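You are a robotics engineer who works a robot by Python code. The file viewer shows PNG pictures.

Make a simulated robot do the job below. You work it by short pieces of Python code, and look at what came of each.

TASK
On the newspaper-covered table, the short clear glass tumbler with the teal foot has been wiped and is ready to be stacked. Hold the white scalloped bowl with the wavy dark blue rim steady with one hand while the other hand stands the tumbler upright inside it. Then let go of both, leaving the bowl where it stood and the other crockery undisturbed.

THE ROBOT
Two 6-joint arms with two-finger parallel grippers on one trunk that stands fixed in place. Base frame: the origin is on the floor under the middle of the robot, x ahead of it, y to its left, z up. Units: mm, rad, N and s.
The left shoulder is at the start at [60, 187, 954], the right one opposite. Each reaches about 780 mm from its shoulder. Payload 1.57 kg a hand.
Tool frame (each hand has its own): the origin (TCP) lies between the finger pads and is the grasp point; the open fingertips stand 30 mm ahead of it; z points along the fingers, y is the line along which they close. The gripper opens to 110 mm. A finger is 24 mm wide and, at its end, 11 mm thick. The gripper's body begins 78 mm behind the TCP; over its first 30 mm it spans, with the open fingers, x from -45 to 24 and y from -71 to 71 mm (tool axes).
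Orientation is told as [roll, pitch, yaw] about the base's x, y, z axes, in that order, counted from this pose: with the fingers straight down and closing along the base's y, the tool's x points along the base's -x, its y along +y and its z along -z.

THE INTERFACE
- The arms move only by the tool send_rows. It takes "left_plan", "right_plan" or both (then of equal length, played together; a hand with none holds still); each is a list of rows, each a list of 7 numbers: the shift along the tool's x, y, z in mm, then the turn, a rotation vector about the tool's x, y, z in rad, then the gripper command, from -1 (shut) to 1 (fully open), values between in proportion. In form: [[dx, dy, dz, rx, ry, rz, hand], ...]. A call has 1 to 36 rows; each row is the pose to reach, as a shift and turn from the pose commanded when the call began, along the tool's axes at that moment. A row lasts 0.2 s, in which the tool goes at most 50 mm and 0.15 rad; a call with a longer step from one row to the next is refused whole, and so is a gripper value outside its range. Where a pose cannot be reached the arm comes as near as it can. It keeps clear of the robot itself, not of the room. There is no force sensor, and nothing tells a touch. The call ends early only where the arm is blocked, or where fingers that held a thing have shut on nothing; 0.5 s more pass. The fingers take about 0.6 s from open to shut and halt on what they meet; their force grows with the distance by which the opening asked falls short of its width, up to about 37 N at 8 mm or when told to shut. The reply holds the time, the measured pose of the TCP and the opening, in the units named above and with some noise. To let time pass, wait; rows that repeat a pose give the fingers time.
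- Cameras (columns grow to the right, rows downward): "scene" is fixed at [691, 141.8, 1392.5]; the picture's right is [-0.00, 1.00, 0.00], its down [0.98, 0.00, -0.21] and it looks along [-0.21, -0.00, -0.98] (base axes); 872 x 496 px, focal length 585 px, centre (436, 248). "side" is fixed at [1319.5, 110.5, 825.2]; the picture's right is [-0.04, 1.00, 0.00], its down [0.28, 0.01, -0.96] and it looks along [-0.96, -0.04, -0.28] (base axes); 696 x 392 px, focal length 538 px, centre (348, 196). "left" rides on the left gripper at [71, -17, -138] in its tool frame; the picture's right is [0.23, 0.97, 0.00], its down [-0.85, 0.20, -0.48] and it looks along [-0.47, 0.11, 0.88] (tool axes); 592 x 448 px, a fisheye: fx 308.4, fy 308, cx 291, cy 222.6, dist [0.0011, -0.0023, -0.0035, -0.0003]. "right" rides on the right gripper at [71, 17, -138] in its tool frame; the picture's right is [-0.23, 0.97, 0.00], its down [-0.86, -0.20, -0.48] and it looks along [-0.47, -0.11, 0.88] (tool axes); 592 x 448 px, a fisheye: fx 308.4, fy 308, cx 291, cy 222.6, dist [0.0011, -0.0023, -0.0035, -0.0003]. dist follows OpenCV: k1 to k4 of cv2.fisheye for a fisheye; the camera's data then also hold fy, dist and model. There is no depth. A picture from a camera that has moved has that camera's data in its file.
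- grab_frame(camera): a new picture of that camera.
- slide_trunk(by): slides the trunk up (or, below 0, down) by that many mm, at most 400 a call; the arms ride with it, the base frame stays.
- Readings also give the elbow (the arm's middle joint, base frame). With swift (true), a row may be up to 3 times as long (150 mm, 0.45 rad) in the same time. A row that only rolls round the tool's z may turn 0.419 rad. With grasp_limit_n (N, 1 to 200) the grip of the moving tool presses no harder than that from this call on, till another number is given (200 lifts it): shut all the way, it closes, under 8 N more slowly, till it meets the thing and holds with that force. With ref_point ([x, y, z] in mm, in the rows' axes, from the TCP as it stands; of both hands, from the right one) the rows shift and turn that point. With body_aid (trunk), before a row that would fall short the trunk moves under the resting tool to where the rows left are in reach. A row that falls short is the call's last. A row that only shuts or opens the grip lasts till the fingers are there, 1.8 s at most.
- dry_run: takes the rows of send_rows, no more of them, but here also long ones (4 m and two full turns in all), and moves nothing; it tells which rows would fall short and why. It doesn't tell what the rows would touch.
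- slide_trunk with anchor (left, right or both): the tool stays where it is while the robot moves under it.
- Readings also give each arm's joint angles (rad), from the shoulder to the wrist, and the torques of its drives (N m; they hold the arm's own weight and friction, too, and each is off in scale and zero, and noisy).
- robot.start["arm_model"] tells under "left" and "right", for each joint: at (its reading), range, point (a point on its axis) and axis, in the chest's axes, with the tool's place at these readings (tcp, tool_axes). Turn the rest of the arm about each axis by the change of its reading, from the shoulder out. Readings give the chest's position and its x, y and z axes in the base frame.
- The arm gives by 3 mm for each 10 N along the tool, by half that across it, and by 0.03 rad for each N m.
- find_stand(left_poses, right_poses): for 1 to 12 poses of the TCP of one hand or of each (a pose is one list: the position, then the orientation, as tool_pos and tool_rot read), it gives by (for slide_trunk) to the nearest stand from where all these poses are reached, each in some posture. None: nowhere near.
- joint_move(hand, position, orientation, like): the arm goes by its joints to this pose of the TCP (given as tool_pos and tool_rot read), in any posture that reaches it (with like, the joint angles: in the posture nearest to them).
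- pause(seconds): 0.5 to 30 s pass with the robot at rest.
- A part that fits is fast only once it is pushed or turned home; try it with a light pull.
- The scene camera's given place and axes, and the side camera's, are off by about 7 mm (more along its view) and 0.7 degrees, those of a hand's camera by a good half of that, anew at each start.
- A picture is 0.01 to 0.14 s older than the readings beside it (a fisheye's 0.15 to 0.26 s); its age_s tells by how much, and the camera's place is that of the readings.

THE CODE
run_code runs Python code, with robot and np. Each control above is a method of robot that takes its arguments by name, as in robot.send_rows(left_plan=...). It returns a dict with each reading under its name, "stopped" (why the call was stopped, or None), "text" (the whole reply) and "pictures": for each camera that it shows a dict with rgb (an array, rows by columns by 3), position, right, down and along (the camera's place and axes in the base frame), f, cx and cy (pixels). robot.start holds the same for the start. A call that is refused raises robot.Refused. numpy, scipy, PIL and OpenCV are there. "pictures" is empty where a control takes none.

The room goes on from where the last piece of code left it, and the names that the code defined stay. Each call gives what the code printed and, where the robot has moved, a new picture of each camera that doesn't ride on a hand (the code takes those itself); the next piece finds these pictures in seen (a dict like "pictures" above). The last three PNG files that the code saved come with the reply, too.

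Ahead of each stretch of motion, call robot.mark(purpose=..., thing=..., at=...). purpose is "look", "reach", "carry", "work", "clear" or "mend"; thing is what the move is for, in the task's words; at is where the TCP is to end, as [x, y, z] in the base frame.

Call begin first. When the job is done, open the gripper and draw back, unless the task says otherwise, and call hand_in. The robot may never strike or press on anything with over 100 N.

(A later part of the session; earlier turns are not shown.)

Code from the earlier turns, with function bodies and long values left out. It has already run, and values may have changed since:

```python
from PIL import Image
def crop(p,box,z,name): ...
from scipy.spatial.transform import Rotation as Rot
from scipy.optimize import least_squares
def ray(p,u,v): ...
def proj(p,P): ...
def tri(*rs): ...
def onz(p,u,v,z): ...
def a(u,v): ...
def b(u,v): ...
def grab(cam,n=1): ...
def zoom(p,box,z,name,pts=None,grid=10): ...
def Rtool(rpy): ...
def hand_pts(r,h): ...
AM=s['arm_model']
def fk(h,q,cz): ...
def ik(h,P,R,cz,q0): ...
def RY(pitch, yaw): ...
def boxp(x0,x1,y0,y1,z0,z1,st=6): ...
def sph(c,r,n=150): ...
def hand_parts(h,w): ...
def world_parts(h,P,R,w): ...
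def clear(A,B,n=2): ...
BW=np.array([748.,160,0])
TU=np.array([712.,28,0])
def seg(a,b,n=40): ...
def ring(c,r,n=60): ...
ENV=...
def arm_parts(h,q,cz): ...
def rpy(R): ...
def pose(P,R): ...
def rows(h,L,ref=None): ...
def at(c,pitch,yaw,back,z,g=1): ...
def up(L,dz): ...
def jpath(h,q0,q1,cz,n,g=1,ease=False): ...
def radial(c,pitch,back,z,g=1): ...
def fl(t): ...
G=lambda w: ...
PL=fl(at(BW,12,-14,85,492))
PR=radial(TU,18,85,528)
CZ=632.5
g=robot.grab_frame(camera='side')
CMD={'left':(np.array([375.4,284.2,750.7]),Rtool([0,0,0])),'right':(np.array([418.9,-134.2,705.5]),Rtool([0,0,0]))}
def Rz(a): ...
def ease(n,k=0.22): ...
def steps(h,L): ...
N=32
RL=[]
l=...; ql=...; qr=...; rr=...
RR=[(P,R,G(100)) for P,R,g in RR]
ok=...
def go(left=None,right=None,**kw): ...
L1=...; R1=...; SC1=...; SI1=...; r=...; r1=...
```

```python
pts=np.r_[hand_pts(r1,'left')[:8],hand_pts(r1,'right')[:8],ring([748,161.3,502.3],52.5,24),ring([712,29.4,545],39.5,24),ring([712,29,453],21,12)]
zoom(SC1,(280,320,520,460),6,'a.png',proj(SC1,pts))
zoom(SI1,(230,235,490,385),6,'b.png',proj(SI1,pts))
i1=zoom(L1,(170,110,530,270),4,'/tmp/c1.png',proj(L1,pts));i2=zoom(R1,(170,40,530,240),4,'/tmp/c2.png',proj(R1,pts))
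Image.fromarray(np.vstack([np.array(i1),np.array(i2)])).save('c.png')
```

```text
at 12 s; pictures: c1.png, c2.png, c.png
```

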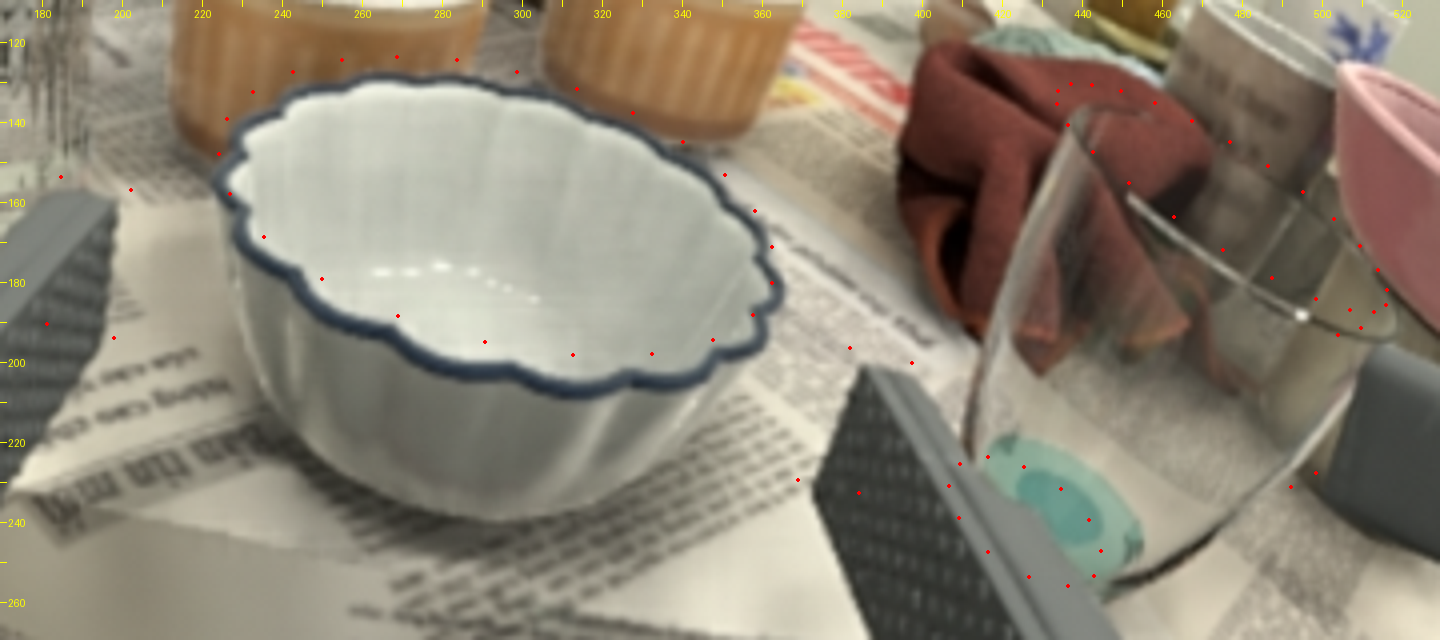

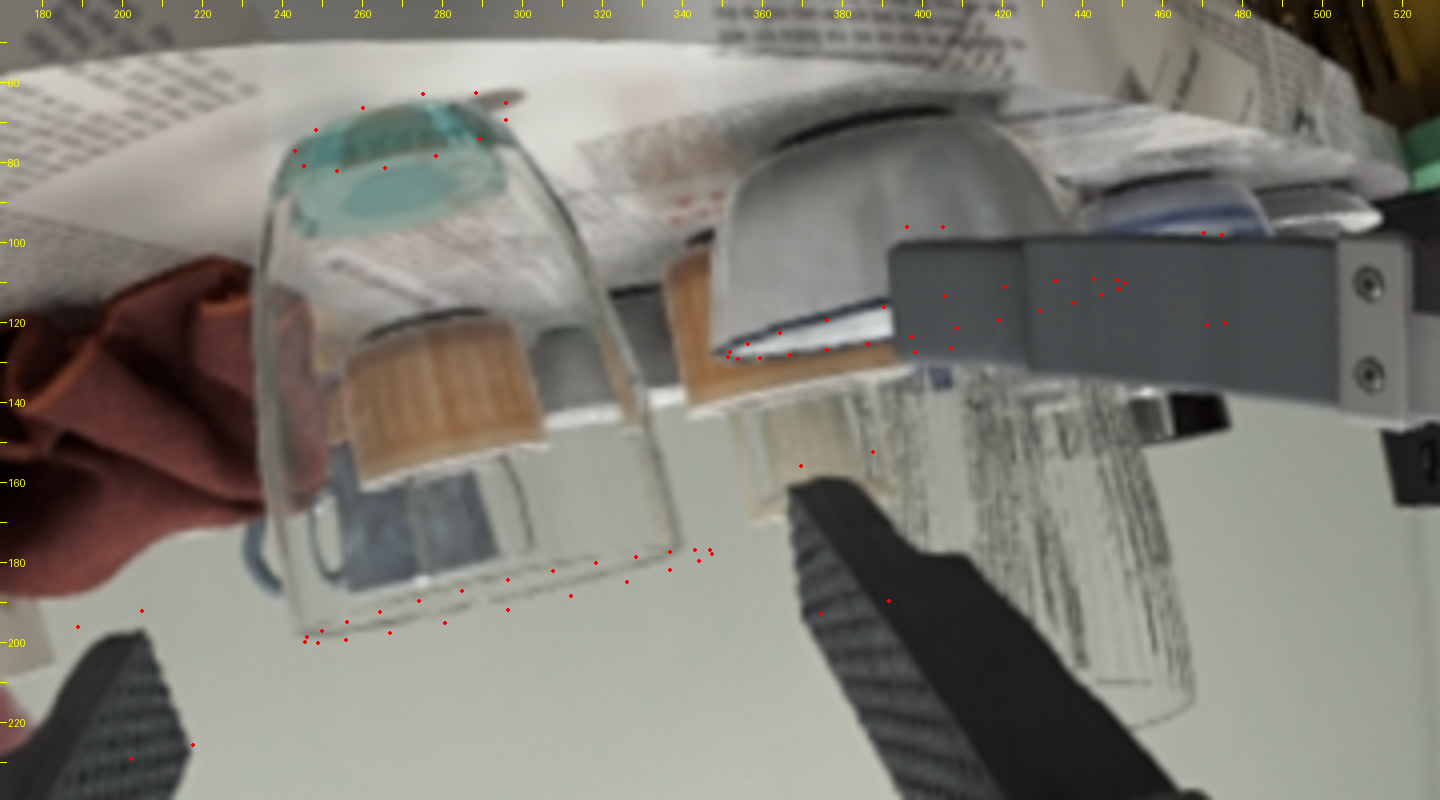

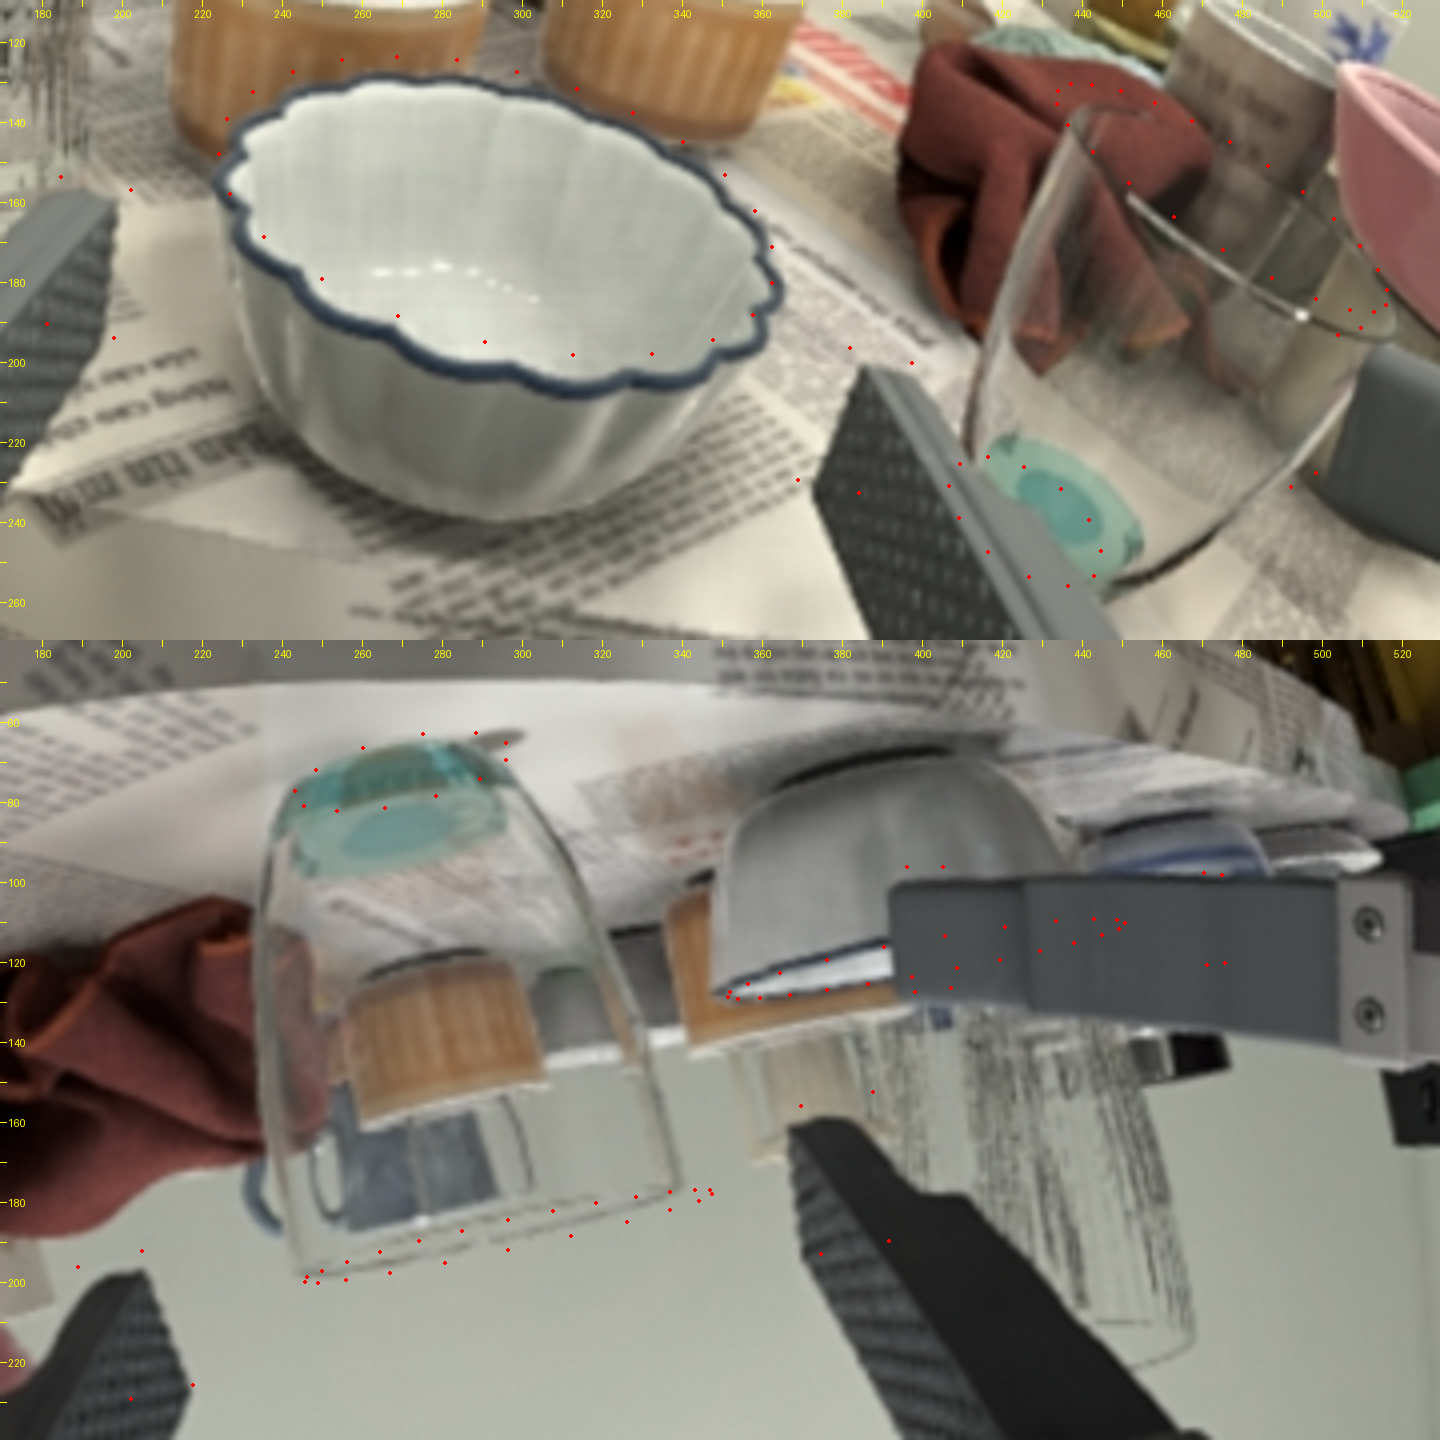

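View /workdir/runs/start0/a.png

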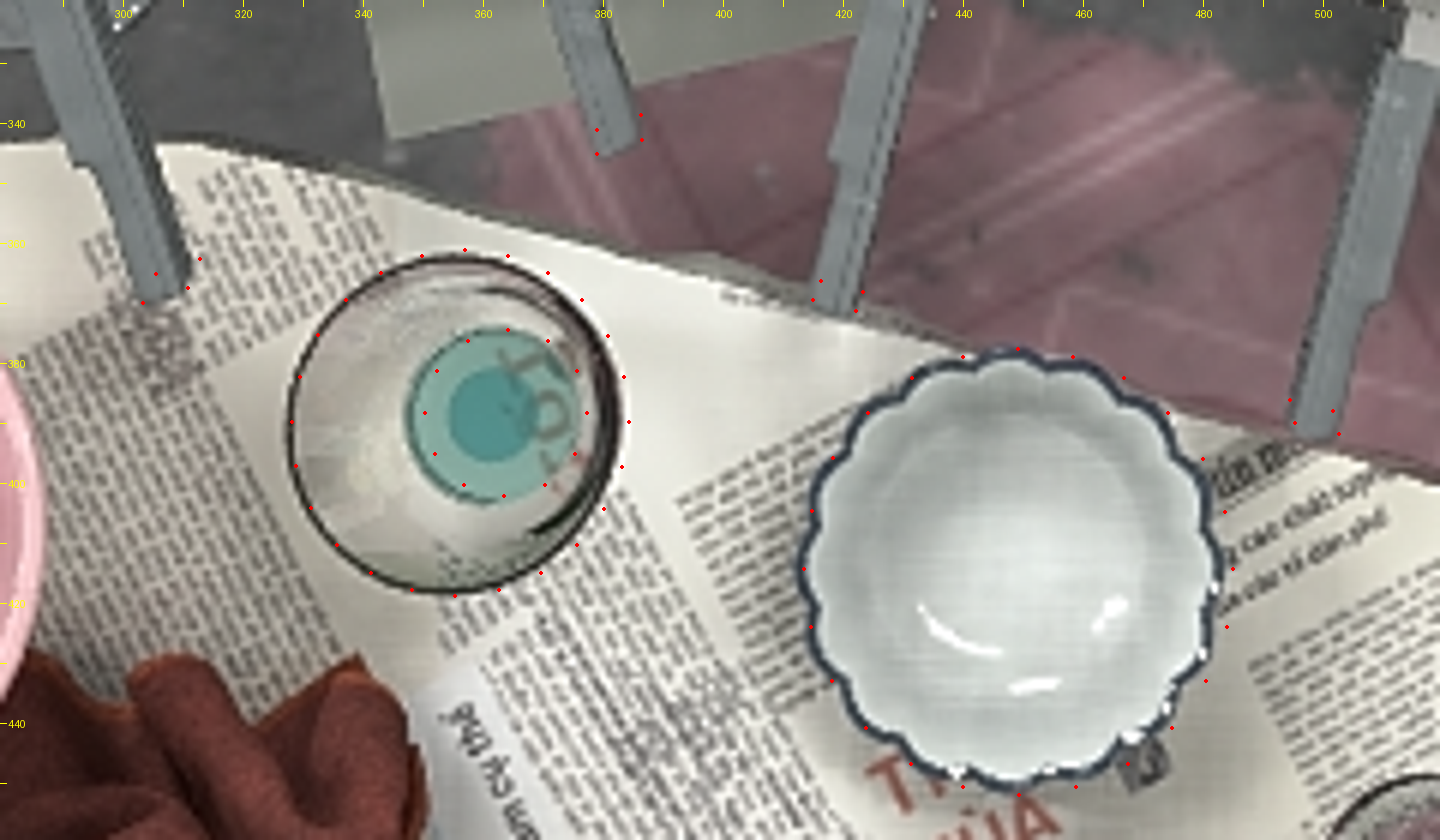

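View /workdir/runs/start0/b.png

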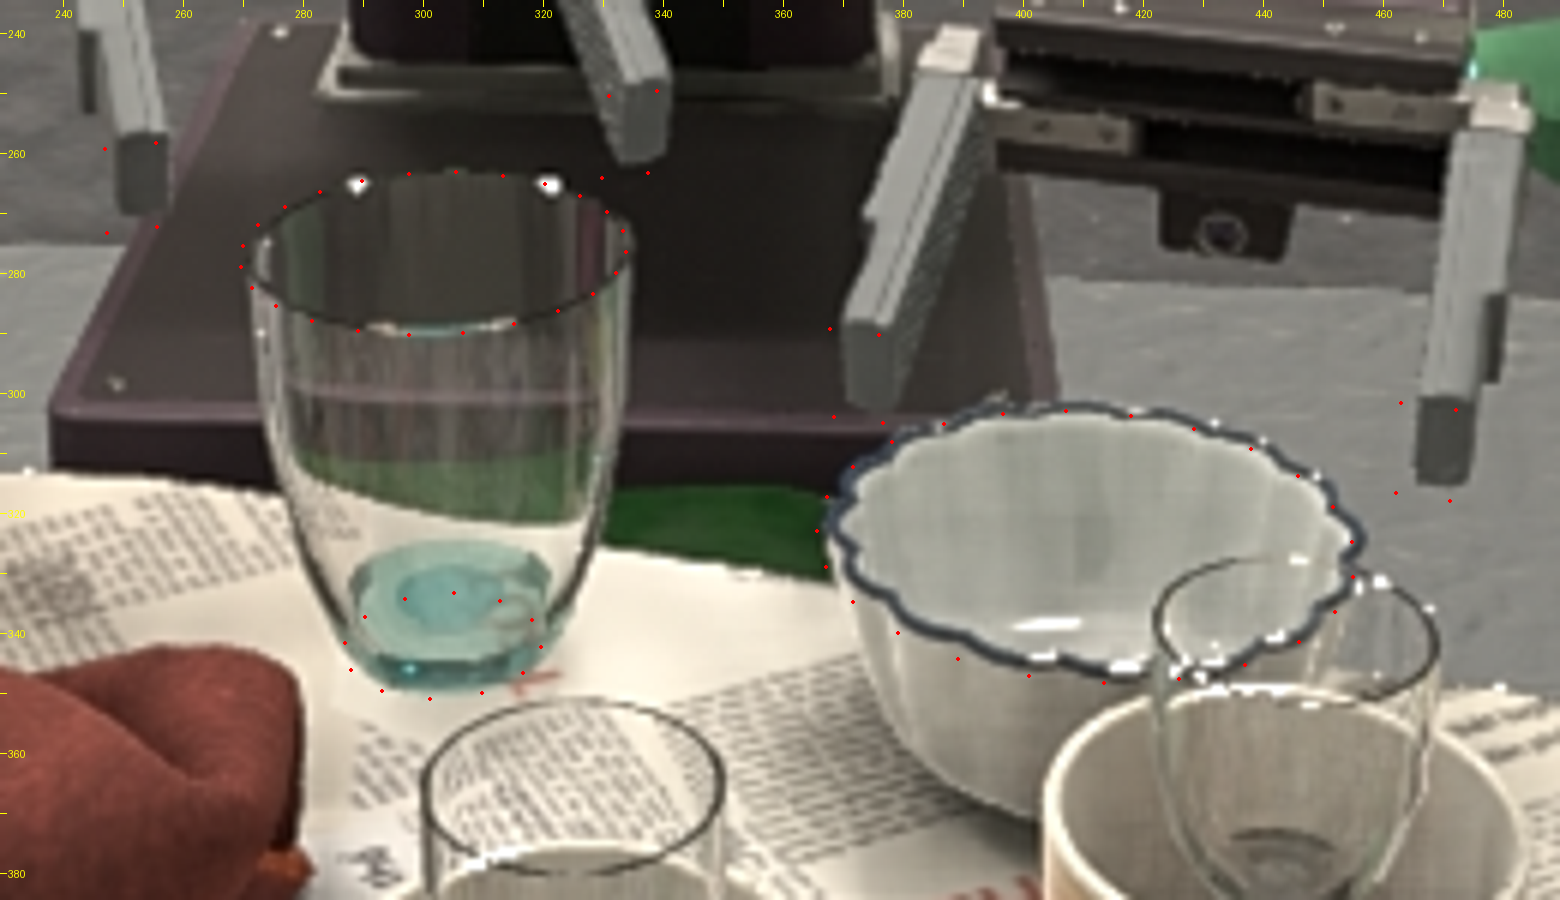

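```python
def cor(p,name):
    p=dict(p)
    if name=='side':p['cx']+=2.5;p['cy']-=2
    if name=='scene':p['cx']-=0.3
    return p
SCc=cor(SC1,'scene');SIc=cor(SI1,'side')
def bbox(p,c,r): q=proj(p,ring(c,r,180));return np.r_[q.min(0),q.max(0)]
def fitring(b1,b2,x0,A=None,B=None):
    o=least_squares(lambda x:np.r_[bbox(A or SCc,x[:3],x[3])-b1,bbox(B or SIc,x[:3],x[3])-b2],x0);return o.x.round(1),o.fun.round(1)
za=lambda b:np.array(b)/6-.5+[280,320,280,320]; zb=lambda b:np.array(b)/6-.5+[230,235,230,235]
print('bowl',fitring(za([799,347,1222,792]),zb([825,402,1366,677]),[748,160,500,52]))
print('tumb',fitring(za([287,253,623,595]),zb([247,171,635,333]),[712,28,545,39]))
print('teal top',fitring(za([405,326,582,505]),zb([348,540,552,660]),[712,28,460,22]))
# table height from the foot's near edge in the side picture
for rf in(18,20,22):
    o,d=ray(SIc,230+440/6-.5,235+691/6-.5);t=(712+rf-o[0])/d[0];print(rf,(o+t*d).round(1))
# profiles from silhouettes: radius of the largest ring at height z that stays inside the given outline points
def prof(p,c,uvs,zs):
    return [(z,round(min(np.linalg.norm((onz(p,u,v,z)-c)[:2]) for u,v in uvs),1)) for z in zs]
def dens(L): L=np.array(L,float);return np.concatenate([np.linspace(a,b,10) for a,b in zip(L,L[1:])])/6-.5+[230,235]
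print(prof(SIc,np.array([748,160,0]),dens([(826,530),(838,590),(856,660),(882,720),(925,770),(980,802),(1035,820)]),range(455,503,5)))
print(prof(SIc,np.array([712,28,0]),dens([(635,245),(631,340),(622,440),(603,530),(575,600),(545,650),(520,675)]),range(455,546,10)))
```

```text
bowl (array([747.6, 160.1, 501. ,  52.5]), array([-0.3,  0. ,  0.7,  0. ,  0.1,  0.2, -0.5, -0.2]))
tumb (array([712.2,  28.1, 542.7,  39.5]), array([-0.1, -0.2, -0.2,  0.2,  0.3, -0.1, -0.1,  0.1]))
teal top (array([712.4,  27.5, 461.5,  22.4]), array([ 0.4,  0. , -0.1, -0. , -0.7,  0.7,  0.5, -0.7]))
18 [730.   27.4 450.2]
20 [732.   27.7 451.5]
22 [734.   28.  452.8]
[(455, np.float64(31.3)), (460, np.float64(37.9)), (465, np.float64(42.0)), (470, np.float64(44.5)), (475, np.float64(46.5)), (480, np.float64(47.8)), (485, np.float64(49.0)), (490, np.float64(50.2)), (495, np.float64(51.2)), (500, np.float64(52.1))]
[(455, np.float64(22.2)), (465, np.float64(27.3)), (475, np.float64(31.0)), (485, np.float64(33.8)), (495, np.float64(35.7)), (505, np.float64(37.1)), (515, np.float64(38.0)), (525, np.float64(38.8)), (535, np.float64(39.3)), (545, np.float64(39.9))]
at 12 s; pictures: none, as the robot has not moved
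```

```python
BW=np.array([747.6,160.1,0]);TU=np.array([712.2,28.1,0])
ENV['pink']=ring([740,-137,558],77)
OL=np.array([.8,1.6,0]);OR=np.array([0,.5,0])
RL=[];RR=[]
for t in ease(10,.3):
    u=min(1,t*1.6);u=1-(1-u)**2
    lp=12-10*t;bk=85-71*t
    P,R,g=fl(at(BW-OL*u,lp,-14-5*t,bk,0));P[2]=PL[0][2]*(1-u)+477*u
    RL.append((P,R,1))
    RR.append(radial(TU-OR*t,18-5*t,85-73*t,528+t,G(100)))
BOWL={'bowl':np.concatenate([ring([*BW[:2],z],r,120) for z,r in[(470,44.5),(475,46.5),(480,47.8),(485,49),(488,49.8),(491,50.4),(495,51.2),(498,52),(501,52.5)]])}
TUMB={'tumb':np.concatenate([ring([*TU[:2],z],r,120) for z,r in[(465,27),(475,31),(485,34),(495,36),(505,37),(515,38),(525,39),(535,39.3),(543,39.5)]])}
for l,rr in zip(RL,RR):
    A=world_parts('left',l[0]+OL,l[1],110);B=world_parts('right',rr[0],rr[1],100)
    print(l[0].round(),clear(A,BOWL,1),clear(A,{**ENV,**TUMB},2),clear(A,B,1),clear(B,{**ENV,**TUMB},1))
t=robot.dry_run(left_plan=rows('left',RL),right_plan=rows('right',RR))['text'];print(t)
if t.startswith('every'):
    robot.mark(purpose='reach',thing='white scalloped bowl (left hand) and glass tumbler with the teal foot (right hand)',at=[float(x) for x in RL[-1][0].round()])
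    r2=go(RL,RR)
    def look(r,extra=None):
        global Lp,Rp,SCp,SIp
        Lp=grab('left',2);Rp=grab('right',2);SCp=cor(grab('scene',3),'scene');SIp=cor(grab('side',3),'side')
        pts=np.r_[hand_pts(r,'left')[:8],hand_pts(r,'right')[:8]]
        if extra is not None: pts=np.r_[pts,extra]
        zoom(SCp,(280,320,520,460),6,'a.png',proj(SCp,pts))
        zoom(SIp,(230,235,490,385),6,'b.png',proj(SIp,pts))
        Image.fromarray(np.hstack([Lp['rgb'][:340,100:540],Rp['rgb'][:340,80:520][::-1,::-1]])).resize((1760,680),Image.BICUBIC).save('c.png')
    look(r2)
```

```text
[668. 180. 507.] [(22, 'f+', 'bowl')] [(36, 'wrist', 'news'), (37, 'f+', 'edge')] [(44, 'f+', 'f+')] [(26, 'f-', 'pink')]
[673. 179. 500.] [(18, 'f+', 'bowl')] [(30, 'f+', 'edge'), (30, 'f-', 'edge')] [(44, 'f+', 'f+')] [(25, 'f-', 'pink')]
[681. 177. 491.] [(14, 'f+', 'bowl')] [(22, 'f+', 'edge'), (22, 'f-', 'edge')] [(43, 'f+', 'f+')] [(22, 'f+', 'tumb')]
[690. 175. 483.] [(11, 'f+', 'bowl')] [(16, 'f+', 'edge'), (16, 'f-', 'edge')] [(42, 'f+', 'f+')] [(17, 'f+', 'tumb')]
[700. 173. 478.] [(8, 'f+', 'bowl')] [(13, 'f+', 'edge'), (13, 'f-', 'edge')] [(40, 'f+', 'f+')] [(13, 'f+', 'tumb')]
[709. 170. 477.] [(6, 'f+', 'bowl')] [(13, 'f+', 'edge'), (13, 'f-', 'edge')] [(36, 'f+', 'f+')] [(10, 'f+', 'tumb')]
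[719. 167. 477.] [(5, 'f+', 'bowl')] [(13, 'f+', 'edge'), (14, 'f-', 'edge')] [(31, 'f+', 'f+')] [(10, 'f+', 'tumb')]
[727. 165. 477.] [(5, 'f+', 'bowl')] [(13, 'f+', 'edge'), (14, 'f-', 'edge')] [(27, 'f+', 'f+')] [(10, 'f+', 'tumb')]
[732. 164. 477.] [(5, 'f+', 'bowl')] [(13, 'f+', 'edge'), (13, 'f-', 'edge')] [(25, 'f+', 'f+')] [(10, 'f+', 'tumb')]
[734. 163. 477.] [(5, 'f+', 'bowl')] [(13, 'f+', 'edge'), (14, 'f-', 'edge')] [(25, 'f+', 'f+')] [(10, 'f+', 'tumb')]
every row is in reach
time: 14.5
left_tool_pos: [735.4, 164.1, 474.6]
left_tool_rot: [0.05, 1.534, 2.86]
left_gripper_width: 110.1
left_joint angles: [0.122, 1.295, 0.0, 1.278, 2.606, 1.031, 0.279]
left_joint torques: [-0.5, -9.86, 0.24, -5.49, 0.46, 1.24, -0.02]
left_elbow: [343.2, 226.3, 678.6]
right_tool_pos: [700.9, 23.7, 531.4]
right_tool_rot: [0.01, -1.338, 0.307]
right_gripper_width: 100.0
right_joint angles: [-0.323, 0.979, 0.0, 1.496, 0.01, -0.672, -0.005]
right_joint torques: [0.05, -14.23, 0.62, -4.93, -0.2, -1.26, 0.02]
right_elbow: [301.9, -107.7, 762.9]
left joints allow a turn about the tool's z of: [3.142, -2.618]
right joints allow a turn about the tool's z of: [2.967, -2.967]
trunk travel left (down, up): [-158.0, 832.0]
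chest position: [-0.5, 0.1, 633.0]
chest axes: [[1.0, 0.0, -0.0012], [0.0, 1.0, -0.0003], [0.0012, 0.0003, 1.0]]
left err [ 1.8  1.  -2.4] [-0.001  0.002  0.   ]
right err [-0.2 -0.2 -0.3] [ 0.     0.006 -0.002]
at 15 s; pictures: scene, side, a.png, b.png, c.png
```

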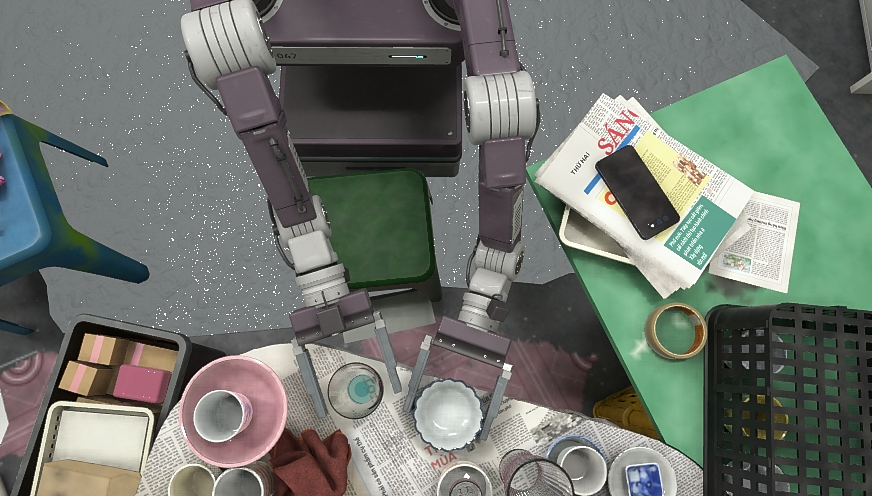

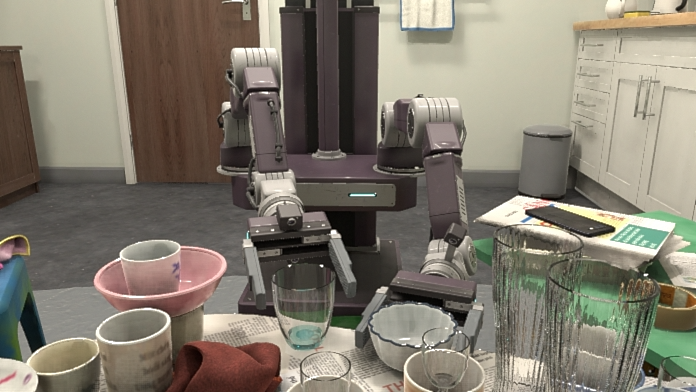

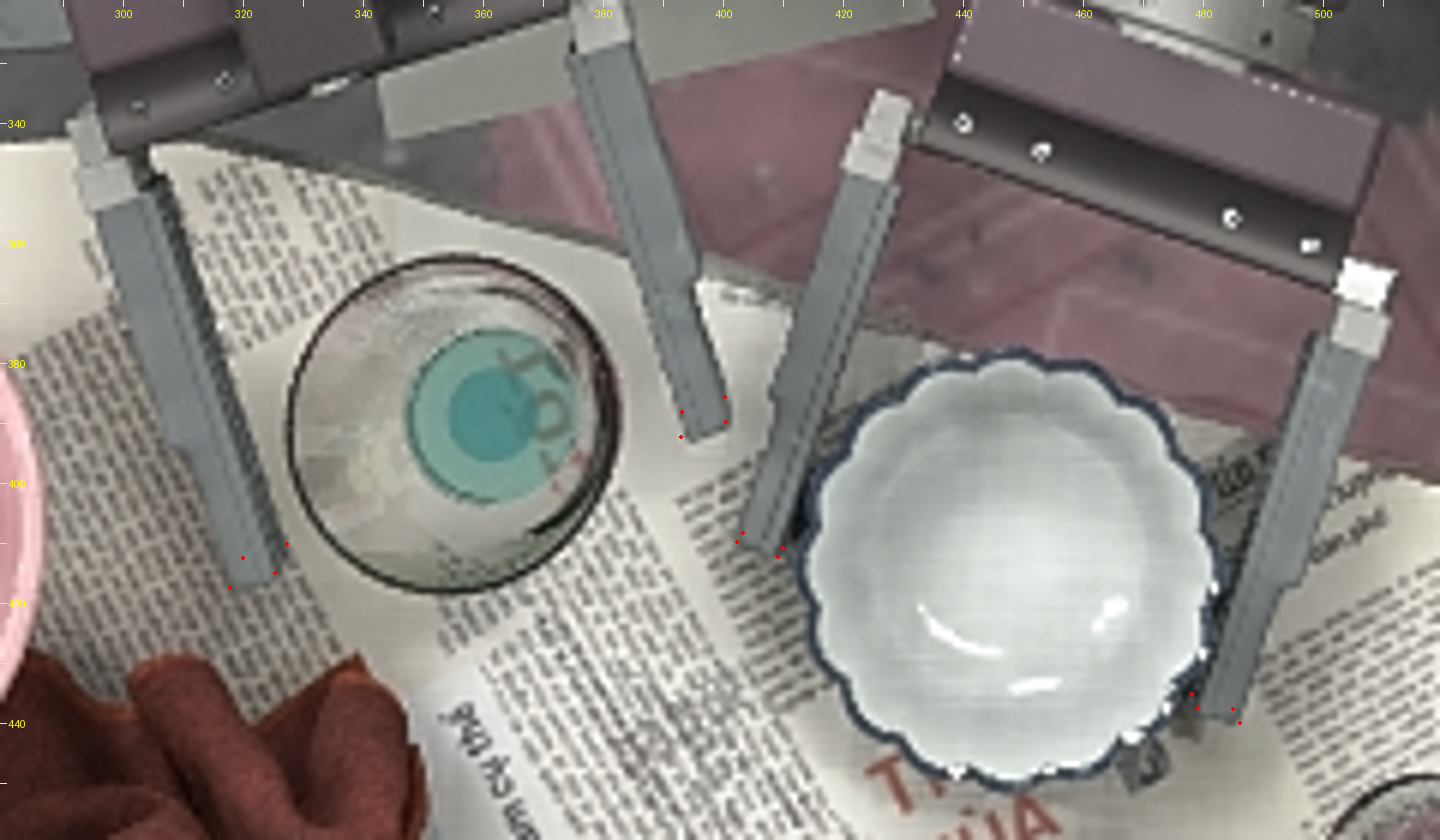

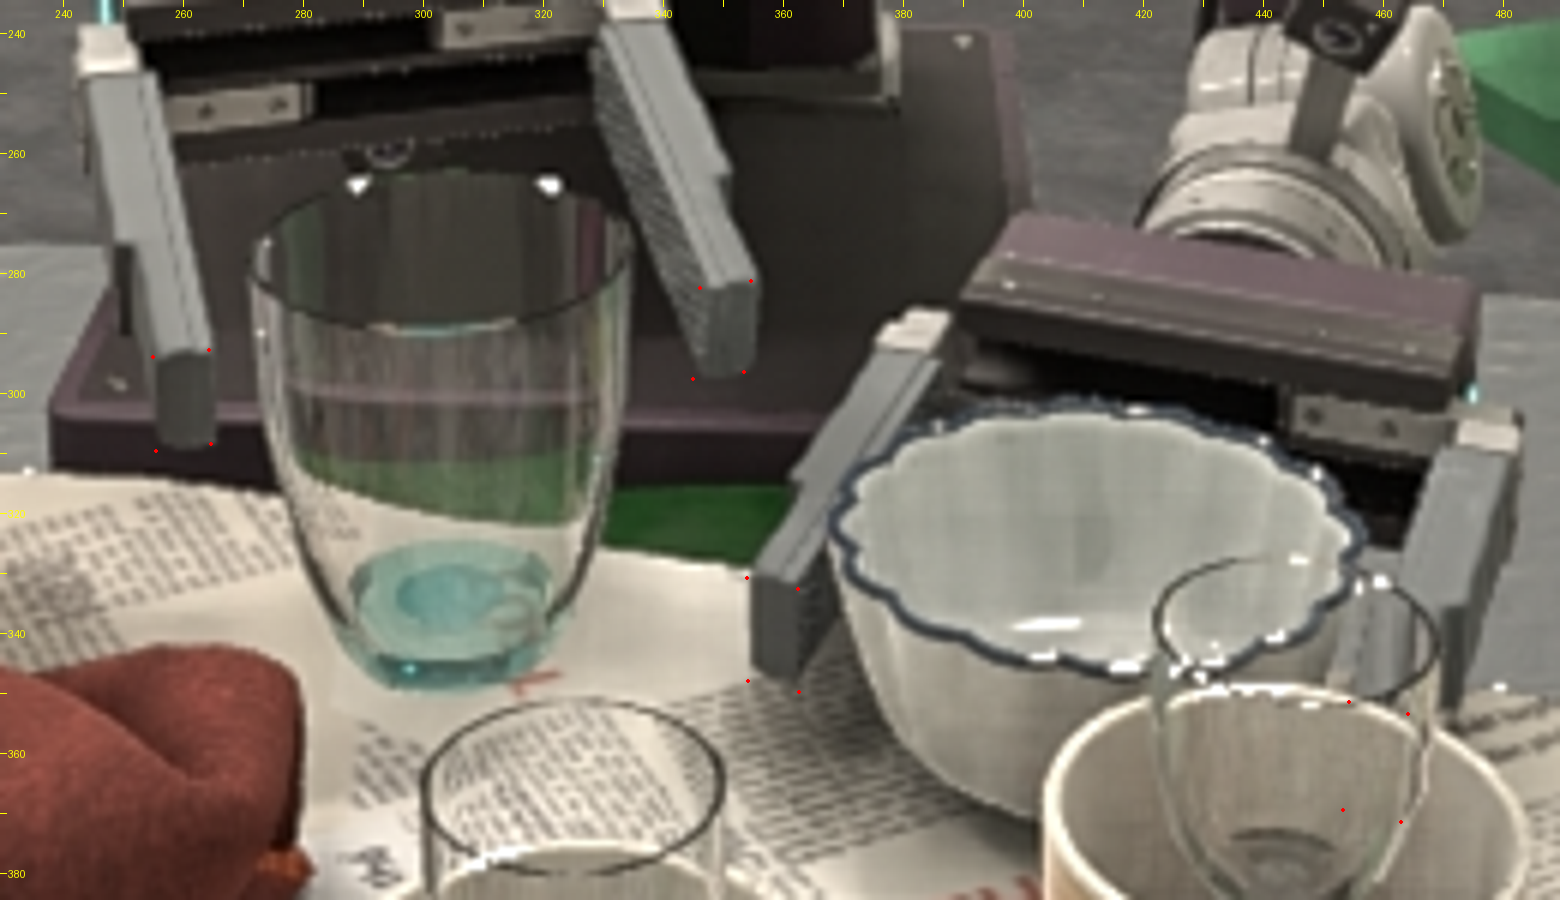

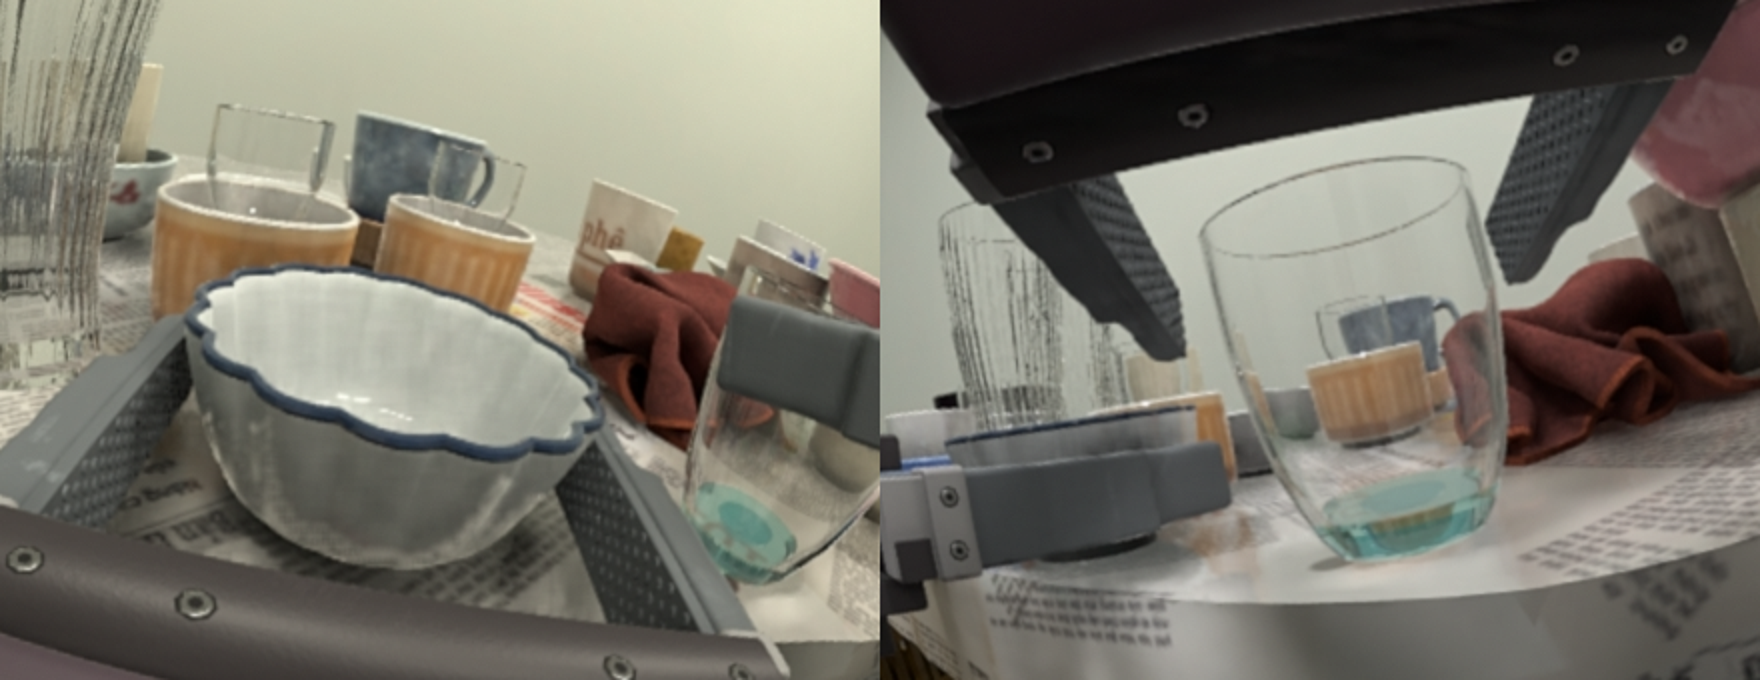

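```python
robot.mark(purpose='reach',thing='white scalloped bowl (left hand holds it steady) and glass tumbler (right hand grips it)',at=[float(x) for x in CMD['left'][0].round()])
r3=go([(*CMD['left'],-1)],[(*CMD['right'],-1)],grasp_limit_n=11)
look(r3)
```

```text
time: 16.5
left_tool_pos: [734.1, 162.1, 475.5]
left_tool_rot: [0.03, 1.536, 2.838]
left_gripper_width: 96.4
left_joint angles: [0.124, 1.295, 0.0, 1.278, 2.606, 1.033, 0.279]
left_joint torques: [-0.52, -8.9, 0.22, -4.13, 0.07, 0.76, -0.13]
left_elbow: [343.2, 226.3, 678.6]
right_tool_pos: [701.3, 23.7, 531.9]
right_tool_rot: [-0.014, -1.347, 0.329]
right_gripper_width: 77.3
right_joint angles: [-0.321, 0.984, 0.0, 1.496, 0.01, -0.688, -0.01]
right_joint torques: [0.06, -12.49, 0.71, -4.39, -0.25, -0.9, 0.05]
right_elbow: [302.1, -107.7, 762.0]
left joints allow a turn about the tool's z of: [3.142, -2.618]
right joints allow a turn about the tool's z of: [2.967, -2.967]
trunk travel left (down, up): [-158.0, 832.0]
chest position: [-0.6, 0.1, 633.0]
chest axes: [[1.0, 0.0, -0.0009], [0.0, 1.0, -0.0003], [0.0009, 0.0003, 1.0]]
left err [ 0.5 -1.  -1.5] [-0.001  0.    -0.002]
right err [ 0.2 -0.2  0.2] [-0.002 -0.004 -0.003]
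at 17 s; pictures: scene, side, a.png, b.png, c.png
```

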